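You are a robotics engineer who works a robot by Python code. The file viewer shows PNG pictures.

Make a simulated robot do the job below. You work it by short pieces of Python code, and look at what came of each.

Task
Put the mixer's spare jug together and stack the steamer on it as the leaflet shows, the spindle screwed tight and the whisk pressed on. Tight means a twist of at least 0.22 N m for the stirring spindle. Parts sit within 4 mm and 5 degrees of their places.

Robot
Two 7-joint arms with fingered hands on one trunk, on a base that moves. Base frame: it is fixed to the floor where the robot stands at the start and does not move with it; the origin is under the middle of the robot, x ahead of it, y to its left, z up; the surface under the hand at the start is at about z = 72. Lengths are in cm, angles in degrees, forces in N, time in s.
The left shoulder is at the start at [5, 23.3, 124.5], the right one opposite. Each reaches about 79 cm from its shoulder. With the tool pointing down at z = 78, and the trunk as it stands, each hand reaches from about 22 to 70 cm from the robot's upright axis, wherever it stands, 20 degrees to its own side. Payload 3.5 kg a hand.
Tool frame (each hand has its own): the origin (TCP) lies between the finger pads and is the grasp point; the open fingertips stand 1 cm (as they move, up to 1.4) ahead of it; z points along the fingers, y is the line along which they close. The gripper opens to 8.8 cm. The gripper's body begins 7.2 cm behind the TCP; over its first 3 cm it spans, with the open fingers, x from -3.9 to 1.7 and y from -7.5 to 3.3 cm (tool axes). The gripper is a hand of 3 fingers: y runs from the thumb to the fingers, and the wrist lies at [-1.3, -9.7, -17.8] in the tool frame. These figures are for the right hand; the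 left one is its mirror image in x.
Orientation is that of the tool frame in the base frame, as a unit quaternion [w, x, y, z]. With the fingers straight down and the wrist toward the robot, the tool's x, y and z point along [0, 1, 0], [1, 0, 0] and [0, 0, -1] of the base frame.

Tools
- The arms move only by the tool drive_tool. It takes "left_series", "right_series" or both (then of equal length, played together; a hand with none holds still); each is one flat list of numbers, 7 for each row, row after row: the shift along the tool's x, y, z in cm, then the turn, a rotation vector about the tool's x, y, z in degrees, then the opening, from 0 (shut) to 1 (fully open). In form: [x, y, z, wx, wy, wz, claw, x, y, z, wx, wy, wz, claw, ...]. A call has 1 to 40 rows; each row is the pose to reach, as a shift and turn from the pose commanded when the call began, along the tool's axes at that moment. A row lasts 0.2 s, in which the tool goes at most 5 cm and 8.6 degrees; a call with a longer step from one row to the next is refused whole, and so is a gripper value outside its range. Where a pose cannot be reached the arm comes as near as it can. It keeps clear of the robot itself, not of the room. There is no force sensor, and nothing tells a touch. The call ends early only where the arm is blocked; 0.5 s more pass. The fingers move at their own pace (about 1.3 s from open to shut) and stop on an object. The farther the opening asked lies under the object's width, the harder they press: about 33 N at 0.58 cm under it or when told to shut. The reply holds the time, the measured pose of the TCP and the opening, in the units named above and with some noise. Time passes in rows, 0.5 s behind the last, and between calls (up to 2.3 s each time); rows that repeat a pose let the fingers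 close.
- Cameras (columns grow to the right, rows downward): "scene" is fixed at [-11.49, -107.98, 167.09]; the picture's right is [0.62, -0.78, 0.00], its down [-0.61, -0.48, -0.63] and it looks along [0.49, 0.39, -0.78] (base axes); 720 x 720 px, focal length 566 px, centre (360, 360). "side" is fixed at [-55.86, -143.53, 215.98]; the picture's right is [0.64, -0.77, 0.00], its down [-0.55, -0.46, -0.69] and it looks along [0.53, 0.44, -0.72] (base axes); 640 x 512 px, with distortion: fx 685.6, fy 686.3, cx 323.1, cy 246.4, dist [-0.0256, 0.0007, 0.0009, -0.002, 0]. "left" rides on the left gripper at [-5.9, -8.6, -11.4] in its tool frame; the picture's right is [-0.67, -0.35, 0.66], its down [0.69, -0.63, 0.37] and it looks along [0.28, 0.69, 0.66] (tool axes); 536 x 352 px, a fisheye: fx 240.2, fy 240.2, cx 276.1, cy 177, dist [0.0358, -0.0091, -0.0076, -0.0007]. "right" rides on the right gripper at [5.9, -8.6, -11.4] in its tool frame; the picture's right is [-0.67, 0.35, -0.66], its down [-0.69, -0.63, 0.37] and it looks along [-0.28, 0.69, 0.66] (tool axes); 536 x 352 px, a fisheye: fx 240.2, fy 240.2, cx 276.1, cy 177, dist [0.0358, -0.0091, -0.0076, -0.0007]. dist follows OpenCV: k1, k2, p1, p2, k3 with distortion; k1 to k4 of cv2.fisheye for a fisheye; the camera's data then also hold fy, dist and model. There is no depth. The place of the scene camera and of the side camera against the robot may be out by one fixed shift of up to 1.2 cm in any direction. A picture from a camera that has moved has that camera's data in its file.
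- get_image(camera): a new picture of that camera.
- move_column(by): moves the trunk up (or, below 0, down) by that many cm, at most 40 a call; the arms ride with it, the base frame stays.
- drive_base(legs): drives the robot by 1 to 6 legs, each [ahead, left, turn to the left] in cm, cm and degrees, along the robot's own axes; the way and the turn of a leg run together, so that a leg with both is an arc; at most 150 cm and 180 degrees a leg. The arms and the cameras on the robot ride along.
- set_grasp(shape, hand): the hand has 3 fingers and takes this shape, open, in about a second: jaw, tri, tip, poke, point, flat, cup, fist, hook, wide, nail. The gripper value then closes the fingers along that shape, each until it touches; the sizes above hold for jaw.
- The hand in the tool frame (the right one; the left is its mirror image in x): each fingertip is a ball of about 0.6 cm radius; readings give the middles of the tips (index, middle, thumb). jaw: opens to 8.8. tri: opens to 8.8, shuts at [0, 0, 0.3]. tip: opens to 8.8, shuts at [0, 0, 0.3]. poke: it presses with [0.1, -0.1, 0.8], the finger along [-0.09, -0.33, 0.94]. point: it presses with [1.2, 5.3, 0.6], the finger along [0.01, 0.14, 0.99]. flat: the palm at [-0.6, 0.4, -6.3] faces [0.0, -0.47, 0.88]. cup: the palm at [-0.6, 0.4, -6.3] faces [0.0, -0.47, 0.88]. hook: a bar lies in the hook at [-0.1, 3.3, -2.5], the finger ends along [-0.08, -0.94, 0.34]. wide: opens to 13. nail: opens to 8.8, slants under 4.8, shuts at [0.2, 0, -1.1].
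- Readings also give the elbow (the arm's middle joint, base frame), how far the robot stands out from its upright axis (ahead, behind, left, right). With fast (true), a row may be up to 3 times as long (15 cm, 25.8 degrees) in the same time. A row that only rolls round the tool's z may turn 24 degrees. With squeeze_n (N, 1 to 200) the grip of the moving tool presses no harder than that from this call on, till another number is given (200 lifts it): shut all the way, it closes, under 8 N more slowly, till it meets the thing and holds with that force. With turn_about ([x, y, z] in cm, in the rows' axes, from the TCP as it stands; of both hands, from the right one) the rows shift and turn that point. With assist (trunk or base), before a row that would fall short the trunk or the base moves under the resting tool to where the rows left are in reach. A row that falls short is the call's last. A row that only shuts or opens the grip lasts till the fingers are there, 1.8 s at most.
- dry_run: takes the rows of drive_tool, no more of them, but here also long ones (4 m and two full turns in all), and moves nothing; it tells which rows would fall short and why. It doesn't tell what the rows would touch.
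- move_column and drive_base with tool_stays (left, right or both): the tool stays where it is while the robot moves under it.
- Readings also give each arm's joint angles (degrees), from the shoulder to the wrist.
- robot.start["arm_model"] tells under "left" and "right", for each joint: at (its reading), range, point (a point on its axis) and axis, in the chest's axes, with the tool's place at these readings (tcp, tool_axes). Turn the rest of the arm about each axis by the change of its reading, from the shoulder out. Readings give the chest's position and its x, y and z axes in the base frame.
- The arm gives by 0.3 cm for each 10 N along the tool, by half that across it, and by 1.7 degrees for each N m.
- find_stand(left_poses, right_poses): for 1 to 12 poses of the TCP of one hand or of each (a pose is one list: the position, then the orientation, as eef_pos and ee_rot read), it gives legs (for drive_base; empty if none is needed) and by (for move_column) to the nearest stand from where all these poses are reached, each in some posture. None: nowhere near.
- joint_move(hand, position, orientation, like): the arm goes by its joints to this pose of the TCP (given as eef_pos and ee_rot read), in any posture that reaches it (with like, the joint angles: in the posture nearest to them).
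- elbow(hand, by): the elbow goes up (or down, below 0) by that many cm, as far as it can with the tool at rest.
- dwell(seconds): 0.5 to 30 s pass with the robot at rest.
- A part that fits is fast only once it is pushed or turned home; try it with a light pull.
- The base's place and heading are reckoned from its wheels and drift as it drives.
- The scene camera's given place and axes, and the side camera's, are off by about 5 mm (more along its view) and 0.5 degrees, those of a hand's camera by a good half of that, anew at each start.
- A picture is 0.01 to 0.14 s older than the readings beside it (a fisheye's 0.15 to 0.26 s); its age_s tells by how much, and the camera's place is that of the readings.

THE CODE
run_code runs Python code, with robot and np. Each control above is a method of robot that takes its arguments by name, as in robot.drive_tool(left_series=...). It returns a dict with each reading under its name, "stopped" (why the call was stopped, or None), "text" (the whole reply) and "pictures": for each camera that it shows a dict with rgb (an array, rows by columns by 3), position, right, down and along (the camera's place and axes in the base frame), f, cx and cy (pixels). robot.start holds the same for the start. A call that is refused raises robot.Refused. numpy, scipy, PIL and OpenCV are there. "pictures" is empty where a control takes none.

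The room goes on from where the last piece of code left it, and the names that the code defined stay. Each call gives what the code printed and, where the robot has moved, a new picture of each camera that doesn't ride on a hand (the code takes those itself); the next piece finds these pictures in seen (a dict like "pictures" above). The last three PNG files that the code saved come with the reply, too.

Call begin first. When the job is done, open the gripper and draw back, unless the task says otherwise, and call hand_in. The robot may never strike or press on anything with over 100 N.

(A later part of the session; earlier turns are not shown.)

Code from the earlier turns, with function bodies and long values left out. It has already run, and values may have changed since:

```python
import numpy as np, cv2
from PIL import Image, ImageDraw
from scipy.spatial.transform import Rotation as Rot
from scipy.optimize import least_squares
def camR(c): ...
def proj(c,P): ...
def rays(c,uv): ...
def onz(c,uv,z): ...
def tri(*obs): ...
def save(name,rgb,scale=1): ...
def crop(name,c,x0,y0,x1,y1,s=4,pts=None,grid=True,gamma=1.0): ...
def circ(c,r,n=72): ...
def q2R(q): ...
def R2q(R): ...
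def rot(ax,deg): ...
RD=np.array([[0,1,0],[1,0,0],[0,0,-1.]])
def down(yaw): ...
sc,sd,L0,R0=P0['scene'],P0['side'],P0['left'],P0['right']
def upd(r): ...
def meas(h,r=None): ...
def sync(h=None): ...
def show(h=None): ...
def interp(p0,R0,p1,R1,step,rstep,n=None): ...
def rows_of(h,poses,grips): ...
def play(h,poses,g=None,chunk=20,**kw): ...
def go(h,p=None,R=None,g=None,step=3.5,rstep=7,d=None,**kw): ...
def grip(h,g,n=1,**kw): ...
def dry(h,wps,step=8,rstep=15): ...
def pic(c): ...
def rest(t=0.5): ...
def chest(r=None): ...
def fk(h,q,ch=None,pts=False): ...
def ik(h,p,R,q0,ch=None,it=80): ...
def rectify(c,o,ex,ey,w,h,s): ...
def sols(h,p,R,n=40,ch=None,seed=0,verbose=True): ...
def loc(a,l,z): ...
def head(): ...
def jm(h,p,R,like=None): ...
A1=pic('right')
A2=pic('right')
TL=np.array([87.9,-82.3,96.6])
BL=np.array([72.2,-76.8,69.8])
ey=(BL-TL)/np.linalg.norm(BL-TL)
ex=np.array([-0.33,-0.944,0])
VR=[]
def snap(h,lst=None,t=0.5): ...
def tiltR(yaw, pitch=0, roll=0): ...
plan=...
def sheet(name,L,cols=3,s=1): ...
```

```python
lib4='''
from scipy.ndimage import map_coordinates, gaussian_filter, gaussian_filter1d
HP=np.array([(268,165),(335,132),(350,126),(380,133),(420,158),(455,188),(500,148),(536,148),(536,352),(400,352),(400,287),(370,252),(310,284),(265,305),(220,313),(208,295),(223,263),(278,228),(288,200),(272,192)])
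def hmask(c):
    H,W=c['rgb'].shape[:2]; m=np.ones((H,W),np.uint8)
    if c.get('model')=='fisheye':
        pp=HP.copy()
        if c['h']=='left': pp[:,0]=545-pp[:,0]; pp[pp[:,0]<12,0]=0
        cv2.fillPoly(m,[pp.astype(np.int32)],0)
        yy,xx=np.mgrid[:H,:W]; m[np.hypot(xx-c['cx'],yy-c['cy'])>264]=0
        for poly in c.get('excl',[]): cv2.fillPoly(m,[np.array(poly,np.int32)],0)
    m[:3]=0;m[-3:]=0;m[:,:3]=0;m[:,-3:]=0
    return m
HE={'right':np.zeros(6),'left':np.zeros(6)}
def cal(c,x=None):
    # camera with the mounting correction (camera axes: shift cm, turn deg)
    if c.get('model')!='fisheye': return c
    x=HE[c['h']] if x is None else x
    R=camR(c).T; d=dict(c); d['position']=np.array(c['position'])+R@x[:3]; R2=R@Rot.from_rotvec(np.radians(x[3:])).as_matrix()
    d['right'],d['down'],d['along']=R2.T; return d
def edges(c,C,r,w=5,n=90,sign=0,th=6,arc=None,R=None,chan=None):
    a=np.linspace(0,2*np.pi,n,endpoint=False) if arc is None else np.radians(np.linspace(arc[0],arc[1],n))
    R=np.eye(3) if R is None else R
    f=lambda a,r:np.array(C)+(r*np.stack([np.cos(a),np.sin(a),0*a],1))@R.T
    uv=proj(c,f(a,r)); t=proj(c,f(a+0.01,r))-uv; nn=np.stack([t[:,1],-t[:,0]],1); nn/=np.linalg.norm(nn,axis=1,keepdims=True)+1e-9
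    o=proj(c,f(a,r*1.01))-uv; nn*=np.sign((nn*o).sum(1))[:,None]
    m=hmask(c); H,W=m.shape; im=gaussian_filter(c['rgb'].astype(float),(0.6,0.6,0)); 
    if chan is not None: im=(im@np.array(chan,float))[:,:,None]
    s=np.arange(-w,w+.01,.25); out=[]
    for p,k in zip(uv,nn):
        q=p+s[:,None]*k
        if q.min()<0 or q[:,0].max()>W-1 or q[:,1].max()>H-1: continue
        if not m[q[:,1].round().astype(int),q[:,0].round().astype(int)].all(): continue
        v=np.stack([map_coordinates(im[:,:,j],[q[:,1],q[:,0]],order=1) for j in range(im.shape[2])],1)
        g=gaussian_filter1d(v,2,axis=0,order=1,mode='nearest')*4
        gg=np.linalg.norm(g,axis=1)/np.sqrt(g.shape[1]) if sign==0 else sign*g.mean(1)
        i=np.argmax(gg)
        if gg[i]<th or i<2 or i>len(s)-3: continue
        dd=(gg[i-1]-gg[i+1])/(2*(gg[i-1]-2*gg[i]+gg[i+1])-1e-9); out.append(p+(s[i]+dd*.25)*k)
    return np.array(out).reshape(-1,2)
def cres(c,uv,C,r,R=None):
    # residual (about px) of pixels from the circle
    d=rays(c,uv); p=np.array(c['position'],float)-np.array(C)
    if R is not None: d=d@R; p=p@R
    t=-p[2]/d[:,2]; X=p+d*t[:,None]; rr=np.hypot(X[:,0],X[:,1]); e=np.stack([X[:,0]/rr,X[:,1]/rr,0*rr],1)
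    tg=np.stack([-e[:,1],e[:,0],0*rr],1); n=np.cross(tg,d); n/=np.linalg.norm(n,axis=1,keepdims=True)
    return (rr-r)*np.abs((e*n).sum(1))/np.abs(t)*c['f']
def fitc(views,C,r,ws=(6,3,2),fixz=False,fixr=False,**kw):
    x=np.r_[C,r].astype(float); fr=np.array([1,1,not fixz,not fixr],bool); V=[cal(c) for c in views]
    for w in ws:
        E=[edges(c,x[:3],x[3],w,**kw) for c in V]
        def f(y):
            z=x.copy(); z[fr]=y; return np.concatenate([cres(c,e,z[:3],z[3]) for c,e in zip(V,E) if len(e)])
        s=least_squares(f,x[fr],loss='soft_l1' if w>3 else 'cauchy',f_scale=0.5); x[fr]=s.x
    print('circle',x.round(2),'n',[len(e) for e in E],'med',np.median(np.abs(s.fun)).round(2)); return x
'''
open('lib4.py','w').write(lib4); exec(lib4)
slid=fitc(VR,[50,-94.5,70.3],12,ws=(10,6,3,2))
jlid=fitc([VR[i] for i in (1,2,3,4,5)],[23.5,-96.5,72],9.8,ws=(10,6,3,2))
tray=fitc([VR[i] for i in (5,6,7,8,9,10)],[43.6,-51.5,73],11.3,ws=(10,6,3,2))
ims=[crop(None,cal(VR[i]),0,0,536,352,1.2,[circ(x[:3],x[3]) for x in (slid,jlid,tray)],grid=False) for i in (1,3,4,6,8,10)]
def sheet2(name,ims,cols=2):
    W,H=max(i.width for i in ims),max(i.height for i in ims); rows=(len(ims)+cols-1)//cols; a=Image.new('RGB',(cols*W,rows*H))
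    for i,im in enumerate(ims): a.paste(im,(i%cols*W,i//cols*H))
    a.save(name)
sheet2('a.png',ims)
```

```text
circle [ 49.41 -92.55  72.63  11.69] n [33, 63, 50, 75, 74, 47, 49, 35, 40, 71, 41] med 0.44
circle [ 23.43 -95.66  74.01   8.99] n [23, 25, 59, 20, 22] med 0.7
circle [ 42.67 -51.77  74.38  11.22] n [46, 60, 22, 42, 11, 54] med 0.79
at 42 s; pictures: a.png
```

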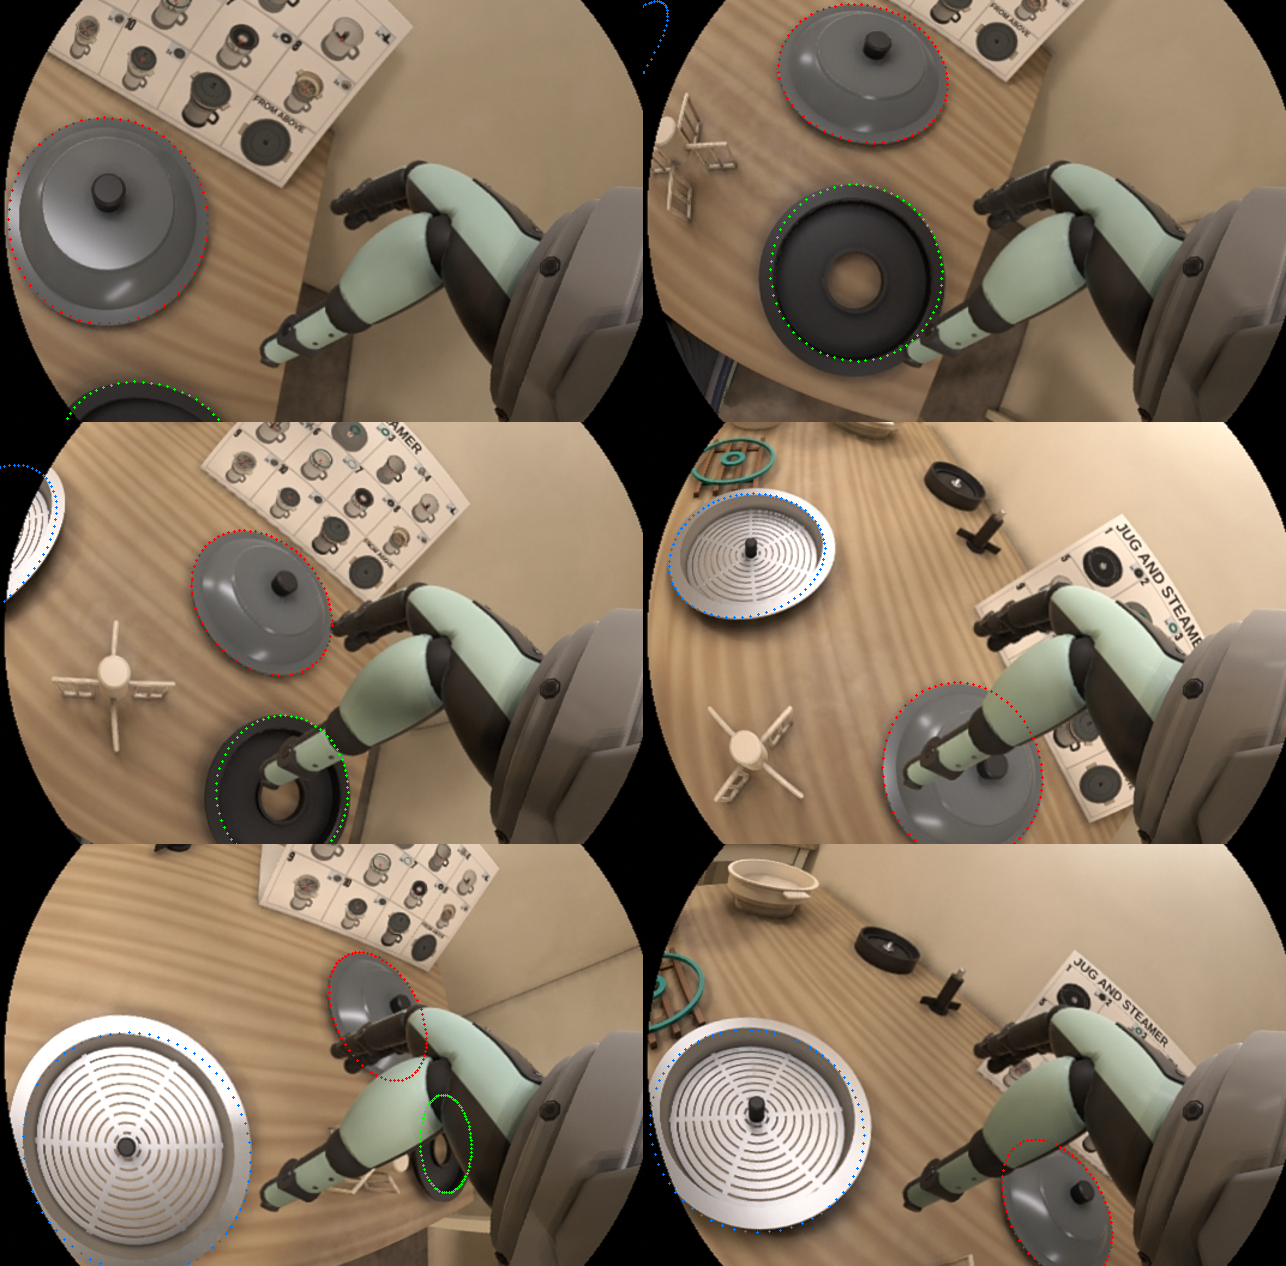

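```python
jlid=fitc([VR[i] for i in (1,2,3,4,5)],[22.8,-95.5,74],9.7,ws=(10,6,3,2),sign=1)
tray=fitc([VR[i] for i in (4,5,6,7,8,9,10)],[43,-51,75],11.8,ws=(14,10,6,3,2),sign=-1)
lib5='''
def tracks(V,maxe=4):
    sift=cv2.SIFT_create(contrastThreshold=0.02); F=[]
    for c in V:
        g=cv2.resize(cv2.cvtColor(c['rgb'],cv2.COLOR_RGB2GRAY),None,fx=2,fy=2,interpolation=cv2.INTER_CUBIC)
        m=cv2.resize(cv2.erode(hmask(c),np.ones((7,7),np.uint8)),None,fx=2,fy=2,interpolation=cv2.INTER_NEAREST)
        k,d=sift.detectAndCompute(g,m); F.append(((np.array([x.pt for x in k])-0.25+.5)/2-.5,d))
    bf=cv2.BFMatcher(); M=[]
    for i in range(len(V)):
        for j in range(i+1,len(V)):
            mm=[m for m,n in bf.knnMatch(F[i][1],F[j][1],k=2) if m.distance<0.7*n.distance]
            if not mm: continue
            a=F[i][0][[m.queryIdx for m in mm]]; b=F[j][0][[m.trainIdx for m in mm]]
            e,X,t=epi(cal(V[i]),cal(V[j]),a,b); ok=(np.abs(e)<maxe)&(t>8)&(t<110)
            if ok.sum()>2: M.append((i,j,a[ok],b[ok]))
    return M
def epi(c1,c2,a,b):
    d1=rays(c1,a); d2=rays(c2,b); B=np.array(c2['position'])-np.array(c1['position']); n=np.cross(d1,d2); nn=np.linalg.norm(n,axis=1)+1e-9
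    t1=(np.cross(B,d2)*n).sum(1)/nn**2; t2=(np.cross(B,d1)*n).sum(1)/nn**2
    e=(n@B)/np.sqrt((np.cross(B,d1)**2).sum(1)+(np.cross(B,d2)**2).sum(1))*240
    return e,np.array(c1['position'])+d1*t1[:,None],np.minimum(t1,t2)
def handeye(V,M,circles,h):
    # per-view pose noise is modelled too
    E=[[edges(cal(c),x[:3],x[3],2,sign=s) if i in idx else [] for i,c in enumerate(V)] for x,s,idx in circles]
    nc=len(circles)
    def f(y):
        C=[cal(c,y[:6]+y[6+4*nc+6*i:12+4*nc+6*i]) for i,c in enumerate(V)]; r=[epi(C[i],C[j],a,b)[0] for i,j,a,b in M]
        for k in range(nc):
            x=y[6+4*k:10+4*k]; r+=[cres(c,e,x[:3],x[3]) for c,e in zip(C,E[k]) if len(e)>3]
        pv=y[6+4*nc:].reshape(-1,6)/np.array([.06]*3+[.1]*3)
        r.append(np.repeat(pv.ravel(),16)*0.125); r.append(np.repeat(y[:6]/0.4,16)*0.125)
        return np.concatenate(r)
    y=np.r_[HE[h],np.concatenate([x for x,_,_ in circles]) if nc else [],np.zeros(6*len(V))]
    s=least_squares(f,y,loss='cauchy',f_scale=0.6)
    cov=np.linalg.inv(s.jac.T@s.jac)*0.25
    print('HE',s.x[:6],'sd',np.sqrt(np.diag(cov))[:6],'med',np.median(np.abs(s.fun[:-(len(V)+1)*96])),'circles',s.x[6:6+4*nc].reshape(-1,4)); print('per view sd',s.x[6+4*nc:].reshape(-1,6).std(0))
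    return s.x
'''
open('lib5.py','w').write(lib5); exec(lib5)
M=tracks(VR); print(sum(len(m[2]) for m in M),len(M))
y=handeye(VR,M,[(slid,1,range(11)),(jlid,1,(1,2,3,4,5)),(tray,-1,(4,5,6,7,8,9,10))],'right')
```

```text
circle [ 22.59 -95.31  73.88   9.82] n [22, 47, 74, 43, 35] med 0.35
circle [ 43.64 -51.31  74.37  12.16] n [20, 51, 74, 41, 51, 26, 70] med 0.42
2564 47
HE [ 0.22 -0.1  -0.17  0.16  0.14 -0.08] sd [0.08 0.06 0.08 0.07 0.06 0.06] med 0.11462021511961011 circles [[ 49.43 -92.65  72.92  11.81]
 [ 22.67 -95.51  74.19   9.85]
 [ 43.63 -51.48  74.76  12.12]]
per view sd [0.05 0.04 0.07 0.08 0.06 0.05]
at 42 s; pictures: none, as the robot has not moved
```

```python
HE['right']=y[:6].copy(); slid,jlid,tray=y[6:18].reshape(3,4)
def orthocorr(V,cx,cy,w,zs):
    out=[]
    for z in zs:
        I=[]
        for c in V:
            cc=cal(c); d=dict(cc); d['rgb']=np.dstack([cv2.cvtColor(c['rgb'],cv2.COLOR_RGB2GRAY),hmask(c)*255,hmask(c)*255])
            a=rectify(d,[cx-w/2,cy-w/2,z],[1,0,0],[0,1,0],w,w,8)
            if (a[:,:,1]>200).all():
                g=a[:,:,0].astype(float); g=gaussian_filter(g,1)-gaussian_filter(g,6); I.append(g/g.std())
        n=len(I); out.append(((np.sum(I,0)**2).mean()-n)/max(1,n*(n-1)) if n>1 else 0)
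    return zs[int(np.argmax(out))].round(2),np.max(out).round(2),n
for cx,cy in [(57,-70),(48,-73),(62,-60),(38,-108),(50,-111)]: print(cx,cy,orthocorr(VR,cx,cy,8,np.arange(68,74,.1)))
sheet2('a.png',[crop(None,cal(VR[5]),20,100,150,240,5),crop(None,cal(VR[4]),30,150,160,290,5),crop(None,cal(VR[6]),20,210,150,350,5),crop(None,cal(VR[3]),0,60,130,200,5)])
crop('b.png',cal(VR[3]),80,140,270,330,5,gamma=.55)
```

```text
57 -70 (np.float64(71.7), np.float64(0.98), 6)
48 -73 (np.float64(71.8), np.float64(0.96), 5)
62 -60 (np.float64(71.9), np.float64(0.95), 5)
38 -108 (np.float64(72.0), np.float64(0.97), 2)
50 -111 (np.float64(71.7), np.float64(0.91), 4)
at 42 s; pictures: a.png, b.png
```

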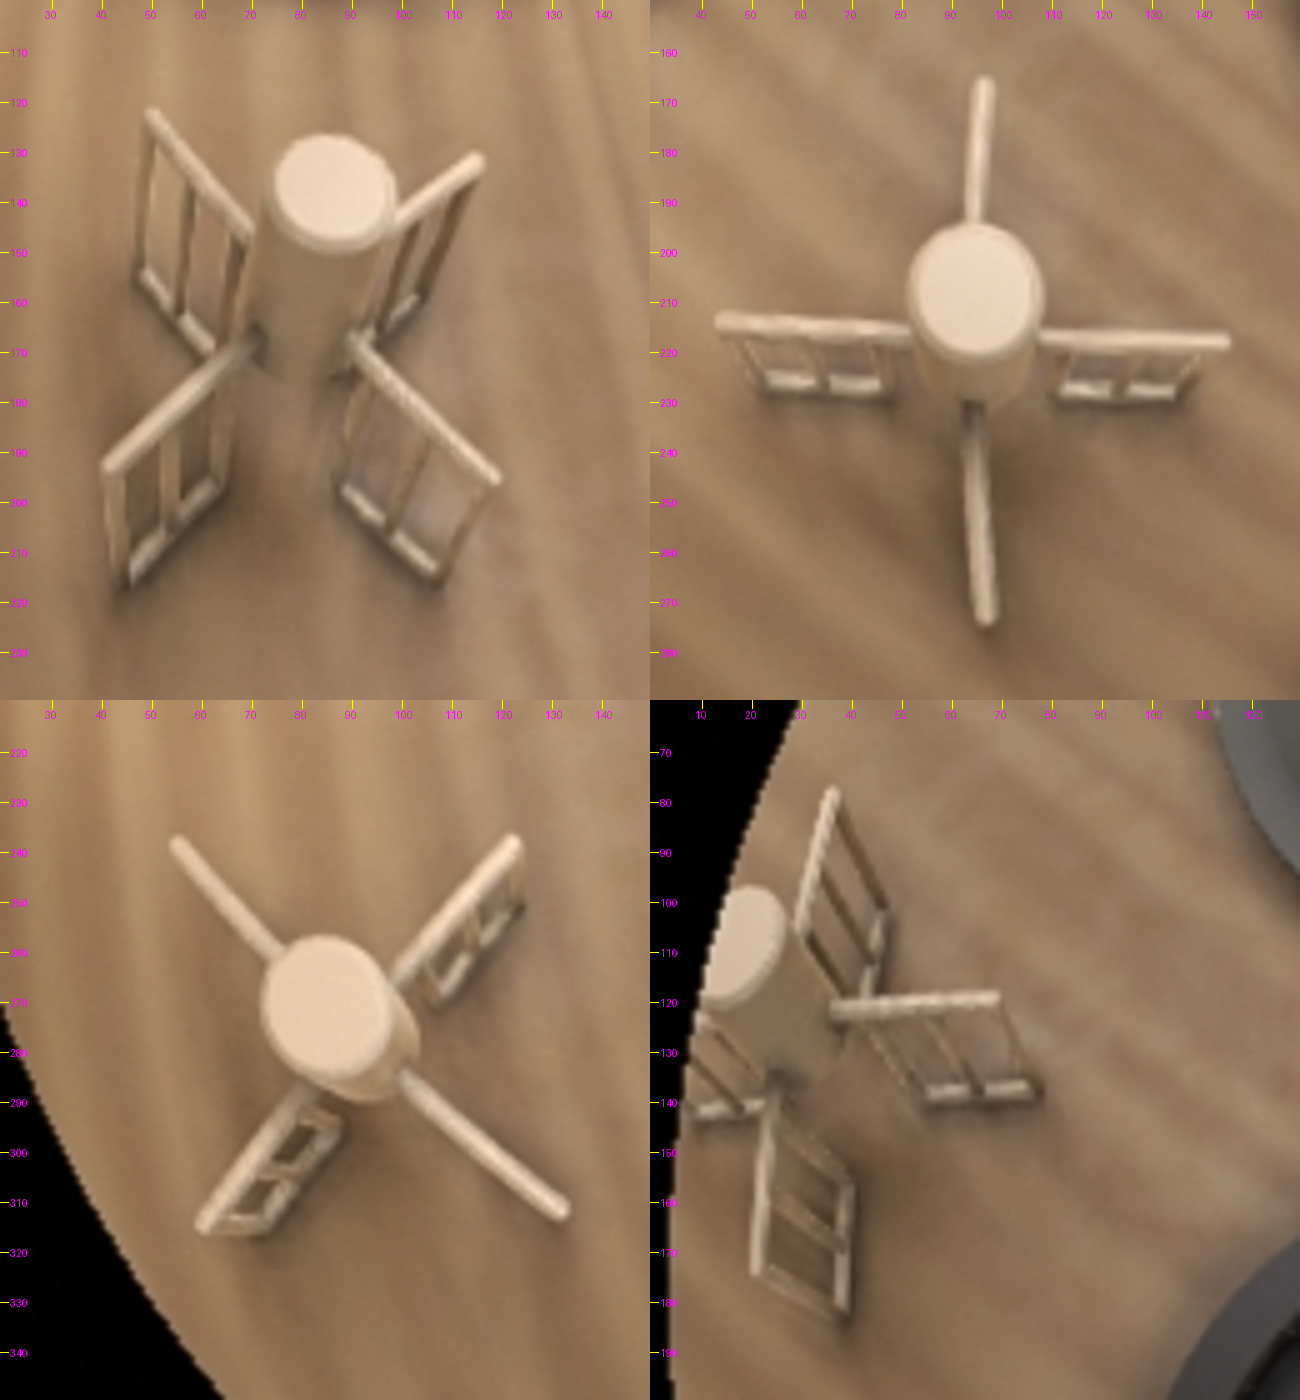

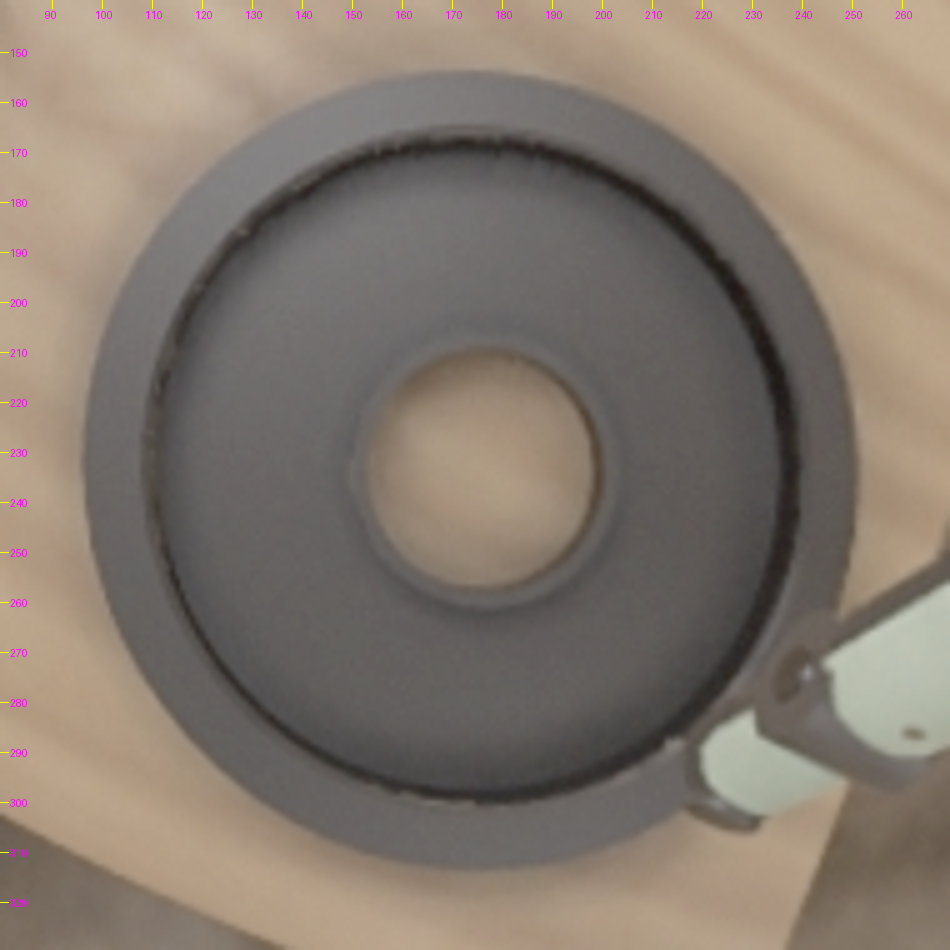

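```python
C=[cal(c) for c in VR]
print('whisk top',tri((C[5],(86.5,137)),(C[4],(94.3,207)),(C[6],(85,271.5))))
print('wing tips',tri((C[5],(115,131.5)),(C[4],(96.5,166)),(C[6],(122,238))),tri((C[5],(41.5,193)),(C[4],(96.7,273)),(C[6],(60.5,314))),tri((C[5],(50,122.5)),(C[4],(44,213.5)),(C[6],(55,238.5))),tri((C[5],(118.5,195)),(C[4],(144.5,217.5)),(C[6],(132,311.5))))
X,_=tri((C[5],(86.5,137)),(C[4],(94.3,207)),(C[6],(85,271.5)))
wtop=fitc([VR[i] for i in (4,5,6)],X,1.25,ws=(3,2),sign=-1,th=3)
hole=fitc([VR[i] for i in (2,3)],[22.67,-95.5,73],2.9,ws=(4,3,2),sign=-1)
jin=fitc([VR[i] for i in (1,2,3,4,5)],[22.67,-95.5,74.2],8.3,ws=(3,2),sign=1,th=1.5)
sheet2('a.png',[crop(None,C[1],60,130,130,200,9,gamma=.6),crop(None,C[3],160,10,230,80,9,gamma=.6),crop(None,C[8],70,220,140,290,9),crop(None,C[10],60,190,130,260,9)])
sheet2('b.png',[crop(None,C[4],160,230,310,352,4,gamma=.5),crop(None,C[2],20,210,200,352,3.5,gamma=.5),crop(None,C[8],320,220,420,320,6,gamma=.5),crop(None,C[5],50,260,240,352,3.5,gamma=.5)])
```

```text
whisk top (array([ 31.49, -75.61,  81.53]), [0.09, 0.11, 0.19])
wing tips (array([ 36.69, -74.42,  78.19]), [0.1, 0.03, 0.11]) (array([ 26.18, -76.71,  77.99]), [0.1, 0.04, 0.13]) (array([ 30.32, -70.34,  78.14]), [0.08, 0.05, 0.11]) (array([ 32.65, -80.84,  78.14]), [0.12, 0.05, 0.15])
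circle [ 31.53 -75.61  81.5    1.18] n [90, 90, 90] med 0.52
circle [ 22.65 -95.46  72.45   2.91] n [64, 62] med 0.11
circle [ 22.73 -95.45  73.92   8.28] n [21, 52, 78, 42, 35] med 0.38
at 42 s; pictures: a.png, b.png
```

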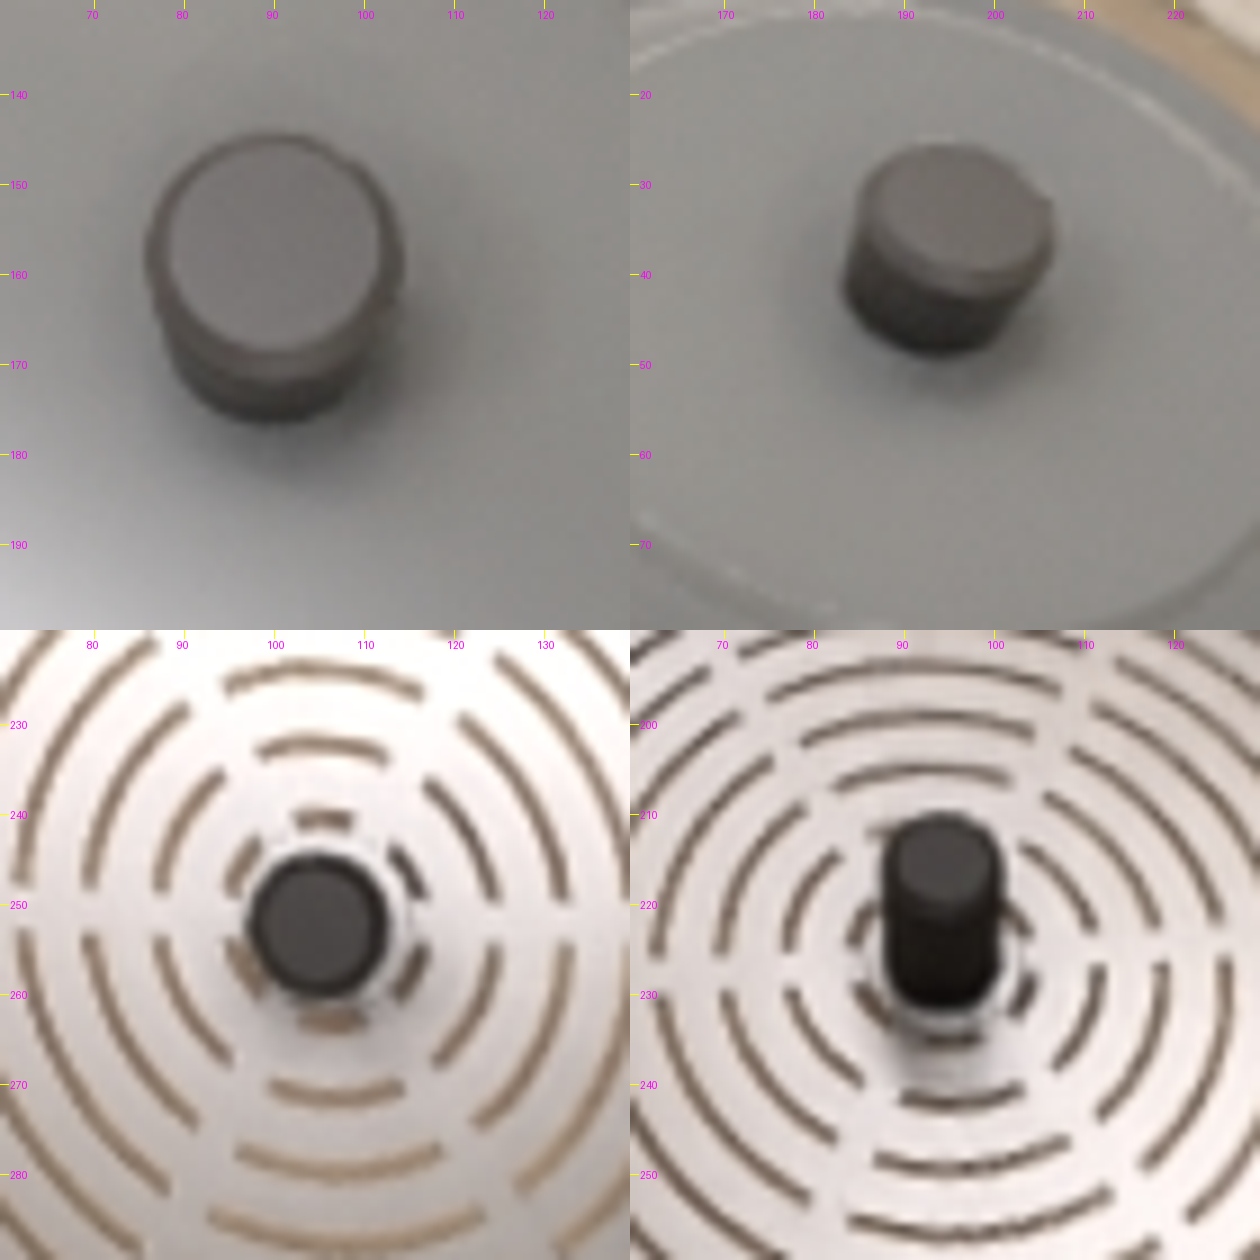

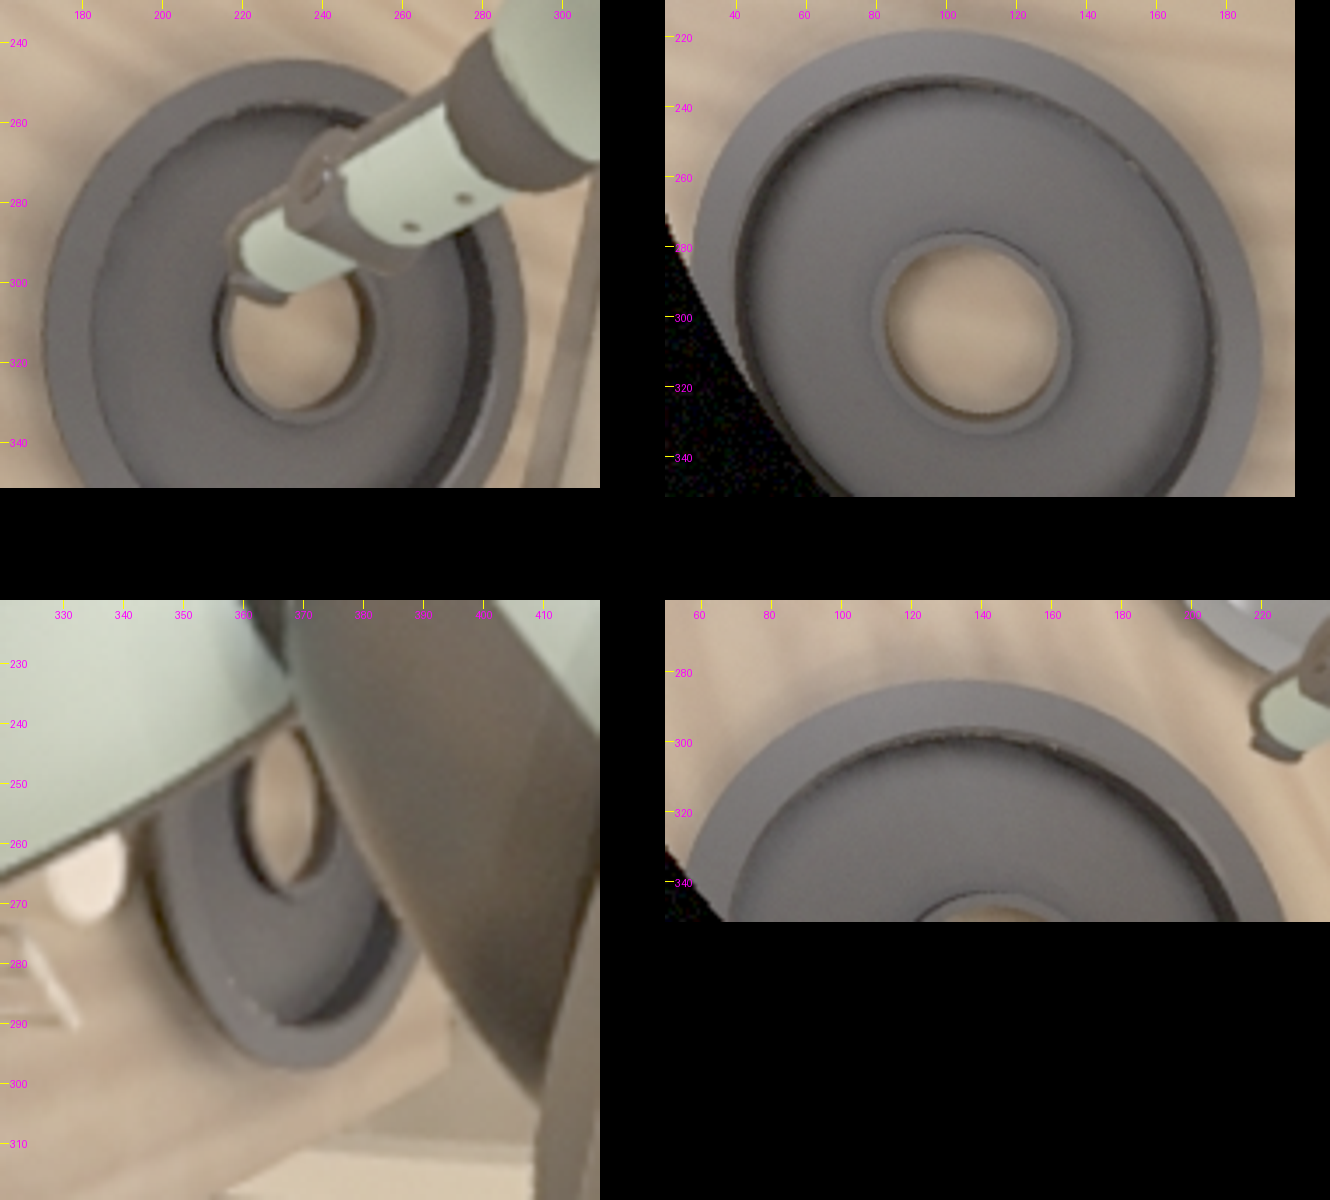

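```python
X=tri((C[1],(90,156.3)),(C[3],(195.7,32.3))); print('slid knob top',X)
print('r', np.linalg.norm(onz(C[1],(75.7,158),X[0][2]-.2)-onz(C[1],(104.3,158),X[0][2]-.2))/2)
print('knob base',tri((C[1],(90,165.5)),(C[3],(193.2,41.3))))
X=tri((C[8],(104.8,252.2)),(C[10],(94.2,214.7))); print('tray knob top',X)
print('r', np.linalg.norm(onz(C[8],(96.7,252.3),X[0][2]-.2)-onz(C[8],(112.7,252.3),X[0][2]-.2))/2)
print('tray floor',tri((C[8],(105.7,251.7)),(C[10],(94.2,226))))
tin=fitc([VR[i] for i in (6,8,10)],[43.63,-51.48,74.76],10.4,ws=(4,3,2),sign=1)
go('right',loc(45,-22,105),down(head())); show('right')
r=upd(robot.drive_base(legs=[[0,48,0]])); sync(); print(r['robot x, y, heading'])
l=snap('left'); rr=snap('right'); sheet('a.png',[l,rr],1,2)
```

```text
slid knob top (array([ 49.48, -92.56,  77.67]), [0.05, 0.05])
r 1.6852455121186938
knob base (array([ 49.06, -92.71,  76.16]), [0.02, 0.02])
tray knob top (array([ 43.62, -51.45,  74.76]), [0.03, 0.03])
r 0.8981068174652538
tray floor (array([ 43.63, -51.43,  72.33]), [0.01, 0.01])
circle [ 43.62 -51.43  74.83  10.32] n [81, 55, 65] med 0.27
right p [ 31.75 -88.35 105.1 ] err [-0.37 -0.11  0.1 ] rerr [ 0.29 -0.22  0.06] gap 8.77 q [76.0, 79.4, -71.7, 130.4, 79.2, -82.1, 100.6] elb [0.03, -103.15, 127.09]
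[18.12, -5.69, -22.8]
at 48 s; pictures: scene, side, a.png
```

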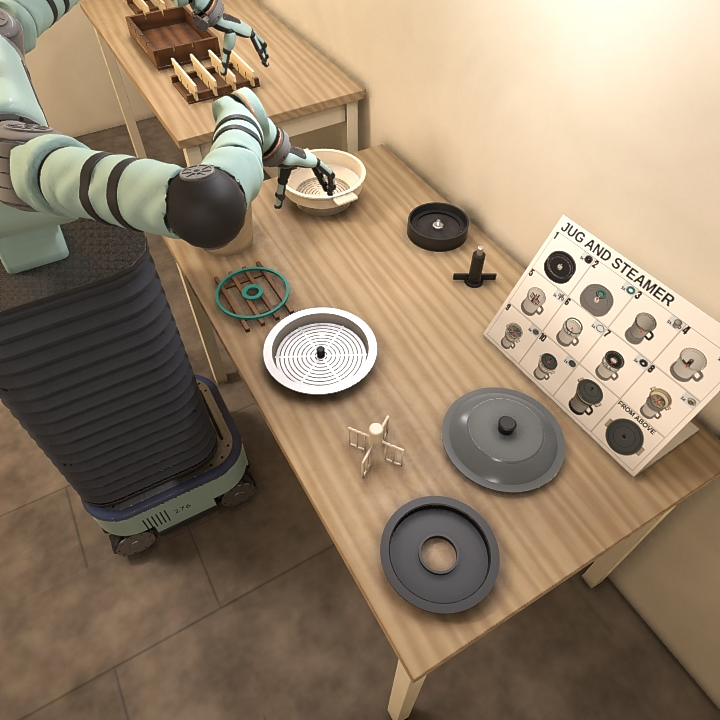

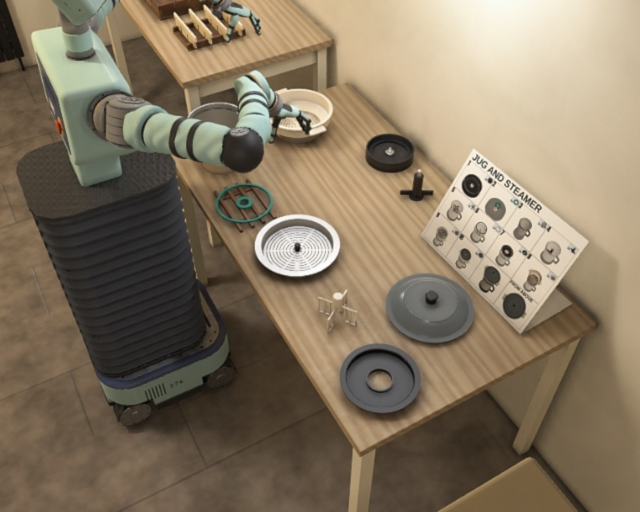

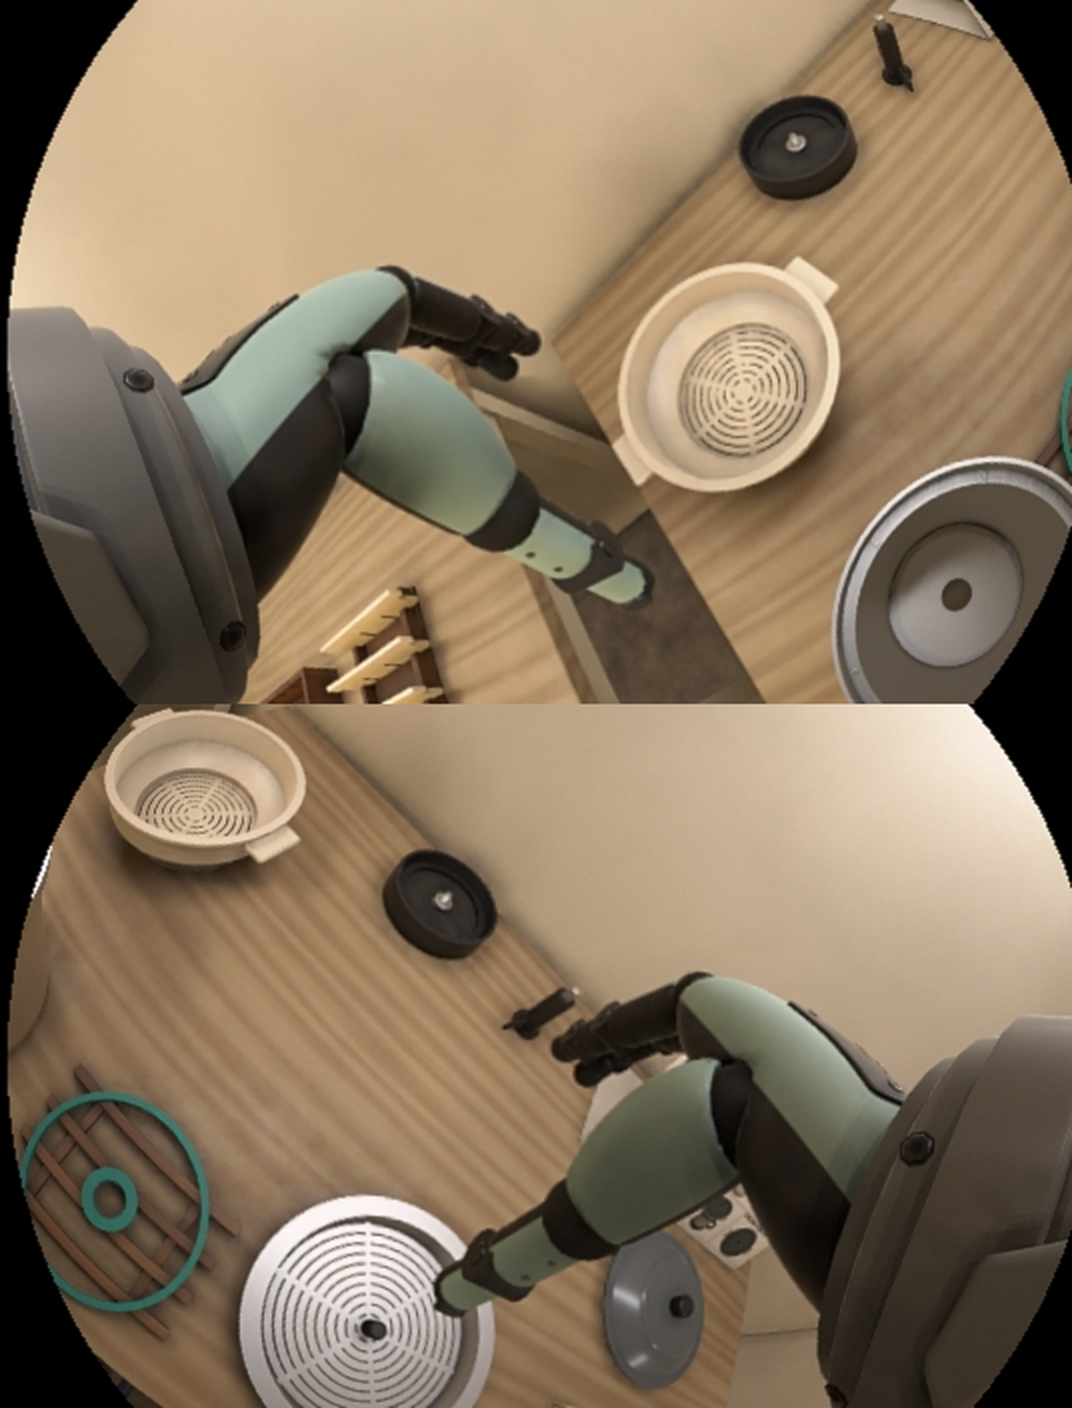

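```python
VL=[l]; VR2=[rr]
go('right',loc(42,-32,102),down(head()))
planL=[([69,-3,101],tiltR(-23)),([78,2,98],tiltR(-30,5,-5)),([80,-10,97],tiltR(0,10,0)),([76,-16,97],tiltR(-45,0,-10)),([66,-18,100],tiltR(-20,-10,5)),([58,-22,100],tiltR(-50,-5,-10)),([58,-12,101],tiltR(10,-5,0)),([60,10,100],tiltR(-55,-10,-10)),([68,14,98],tiltR(-75,0,0))]
dry('left',planL)
```

```text
27 rows: every row is in reach
left fingertips at the last pose, as now bent (base frame): [[68.8, 9.0, 97.9], [70.2, 9.3, 97.8], [66.7, 18.7, 98.0]]
at 50 s; pictures: scene, side
```

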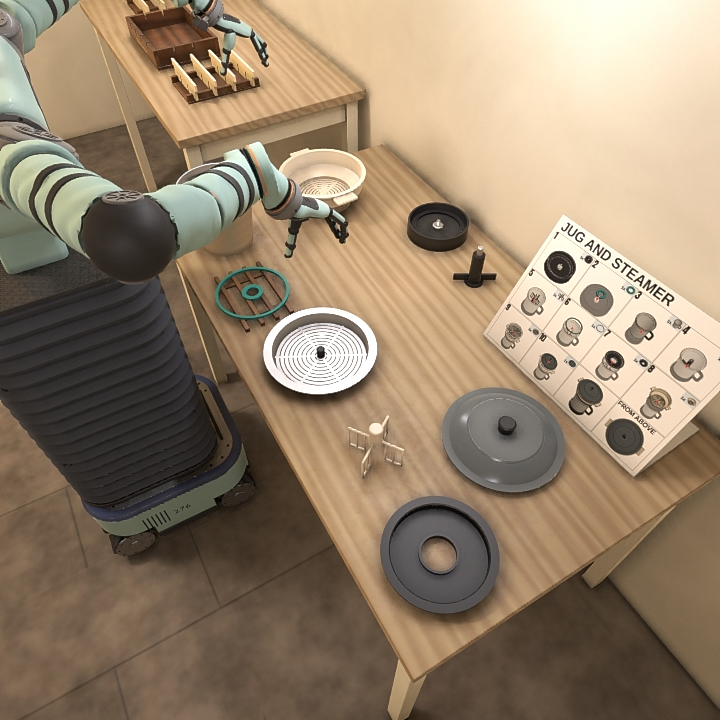

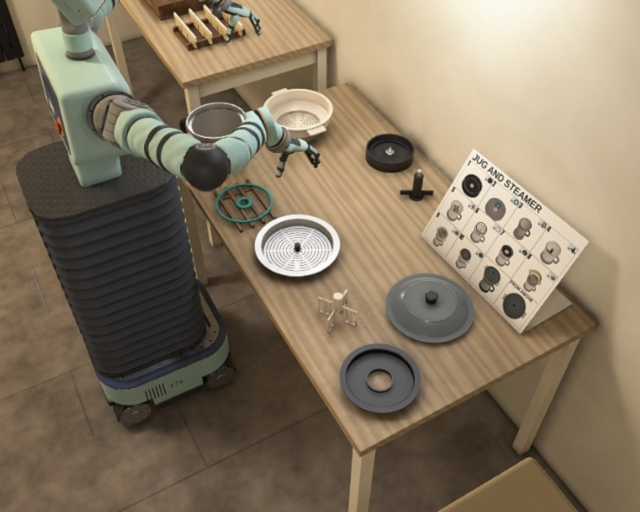

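```python
# jug rim from the start pictures
def fitpts(obs,C,r):
    s=least_squares(lambda x:np.concatenate([cres(c,np.array(uv,float),x[:3],x[3]) for c,uv in obs]),np.r_[C,r]); print(s.x,np.abs(s.fun).max()); return s.x
x=fitpts([(sc,[(174.5,188),(253.5,181),(218,162),(210,206)]),(L0,[(311,257),(421,252),(370,198),(362,314)])],[58,-5,88],9)
assert x[2]<93
for p,R in planL:
    go('left',p,R); snap('left',VL)
show('left')
sheet('a.png',VL[1:7],2,1.2); sheet('b.png',VL[7:],2,1.2)
```

```text
[59.65 -5.54 86.73  9.73] 3.522650511513541
left p [68.11 14.04 98.08] err [0.11 0.04 0.08] rerr [-0.23 -0.03  0.29] gap 8.76 q [62.6, 103.3, -85.0, 113.6, 137.9, -35.5, -45.0] elb [46.99, 39.68, 130.48]
at 71 s; pictures: scene, side, a.png, b.png
```

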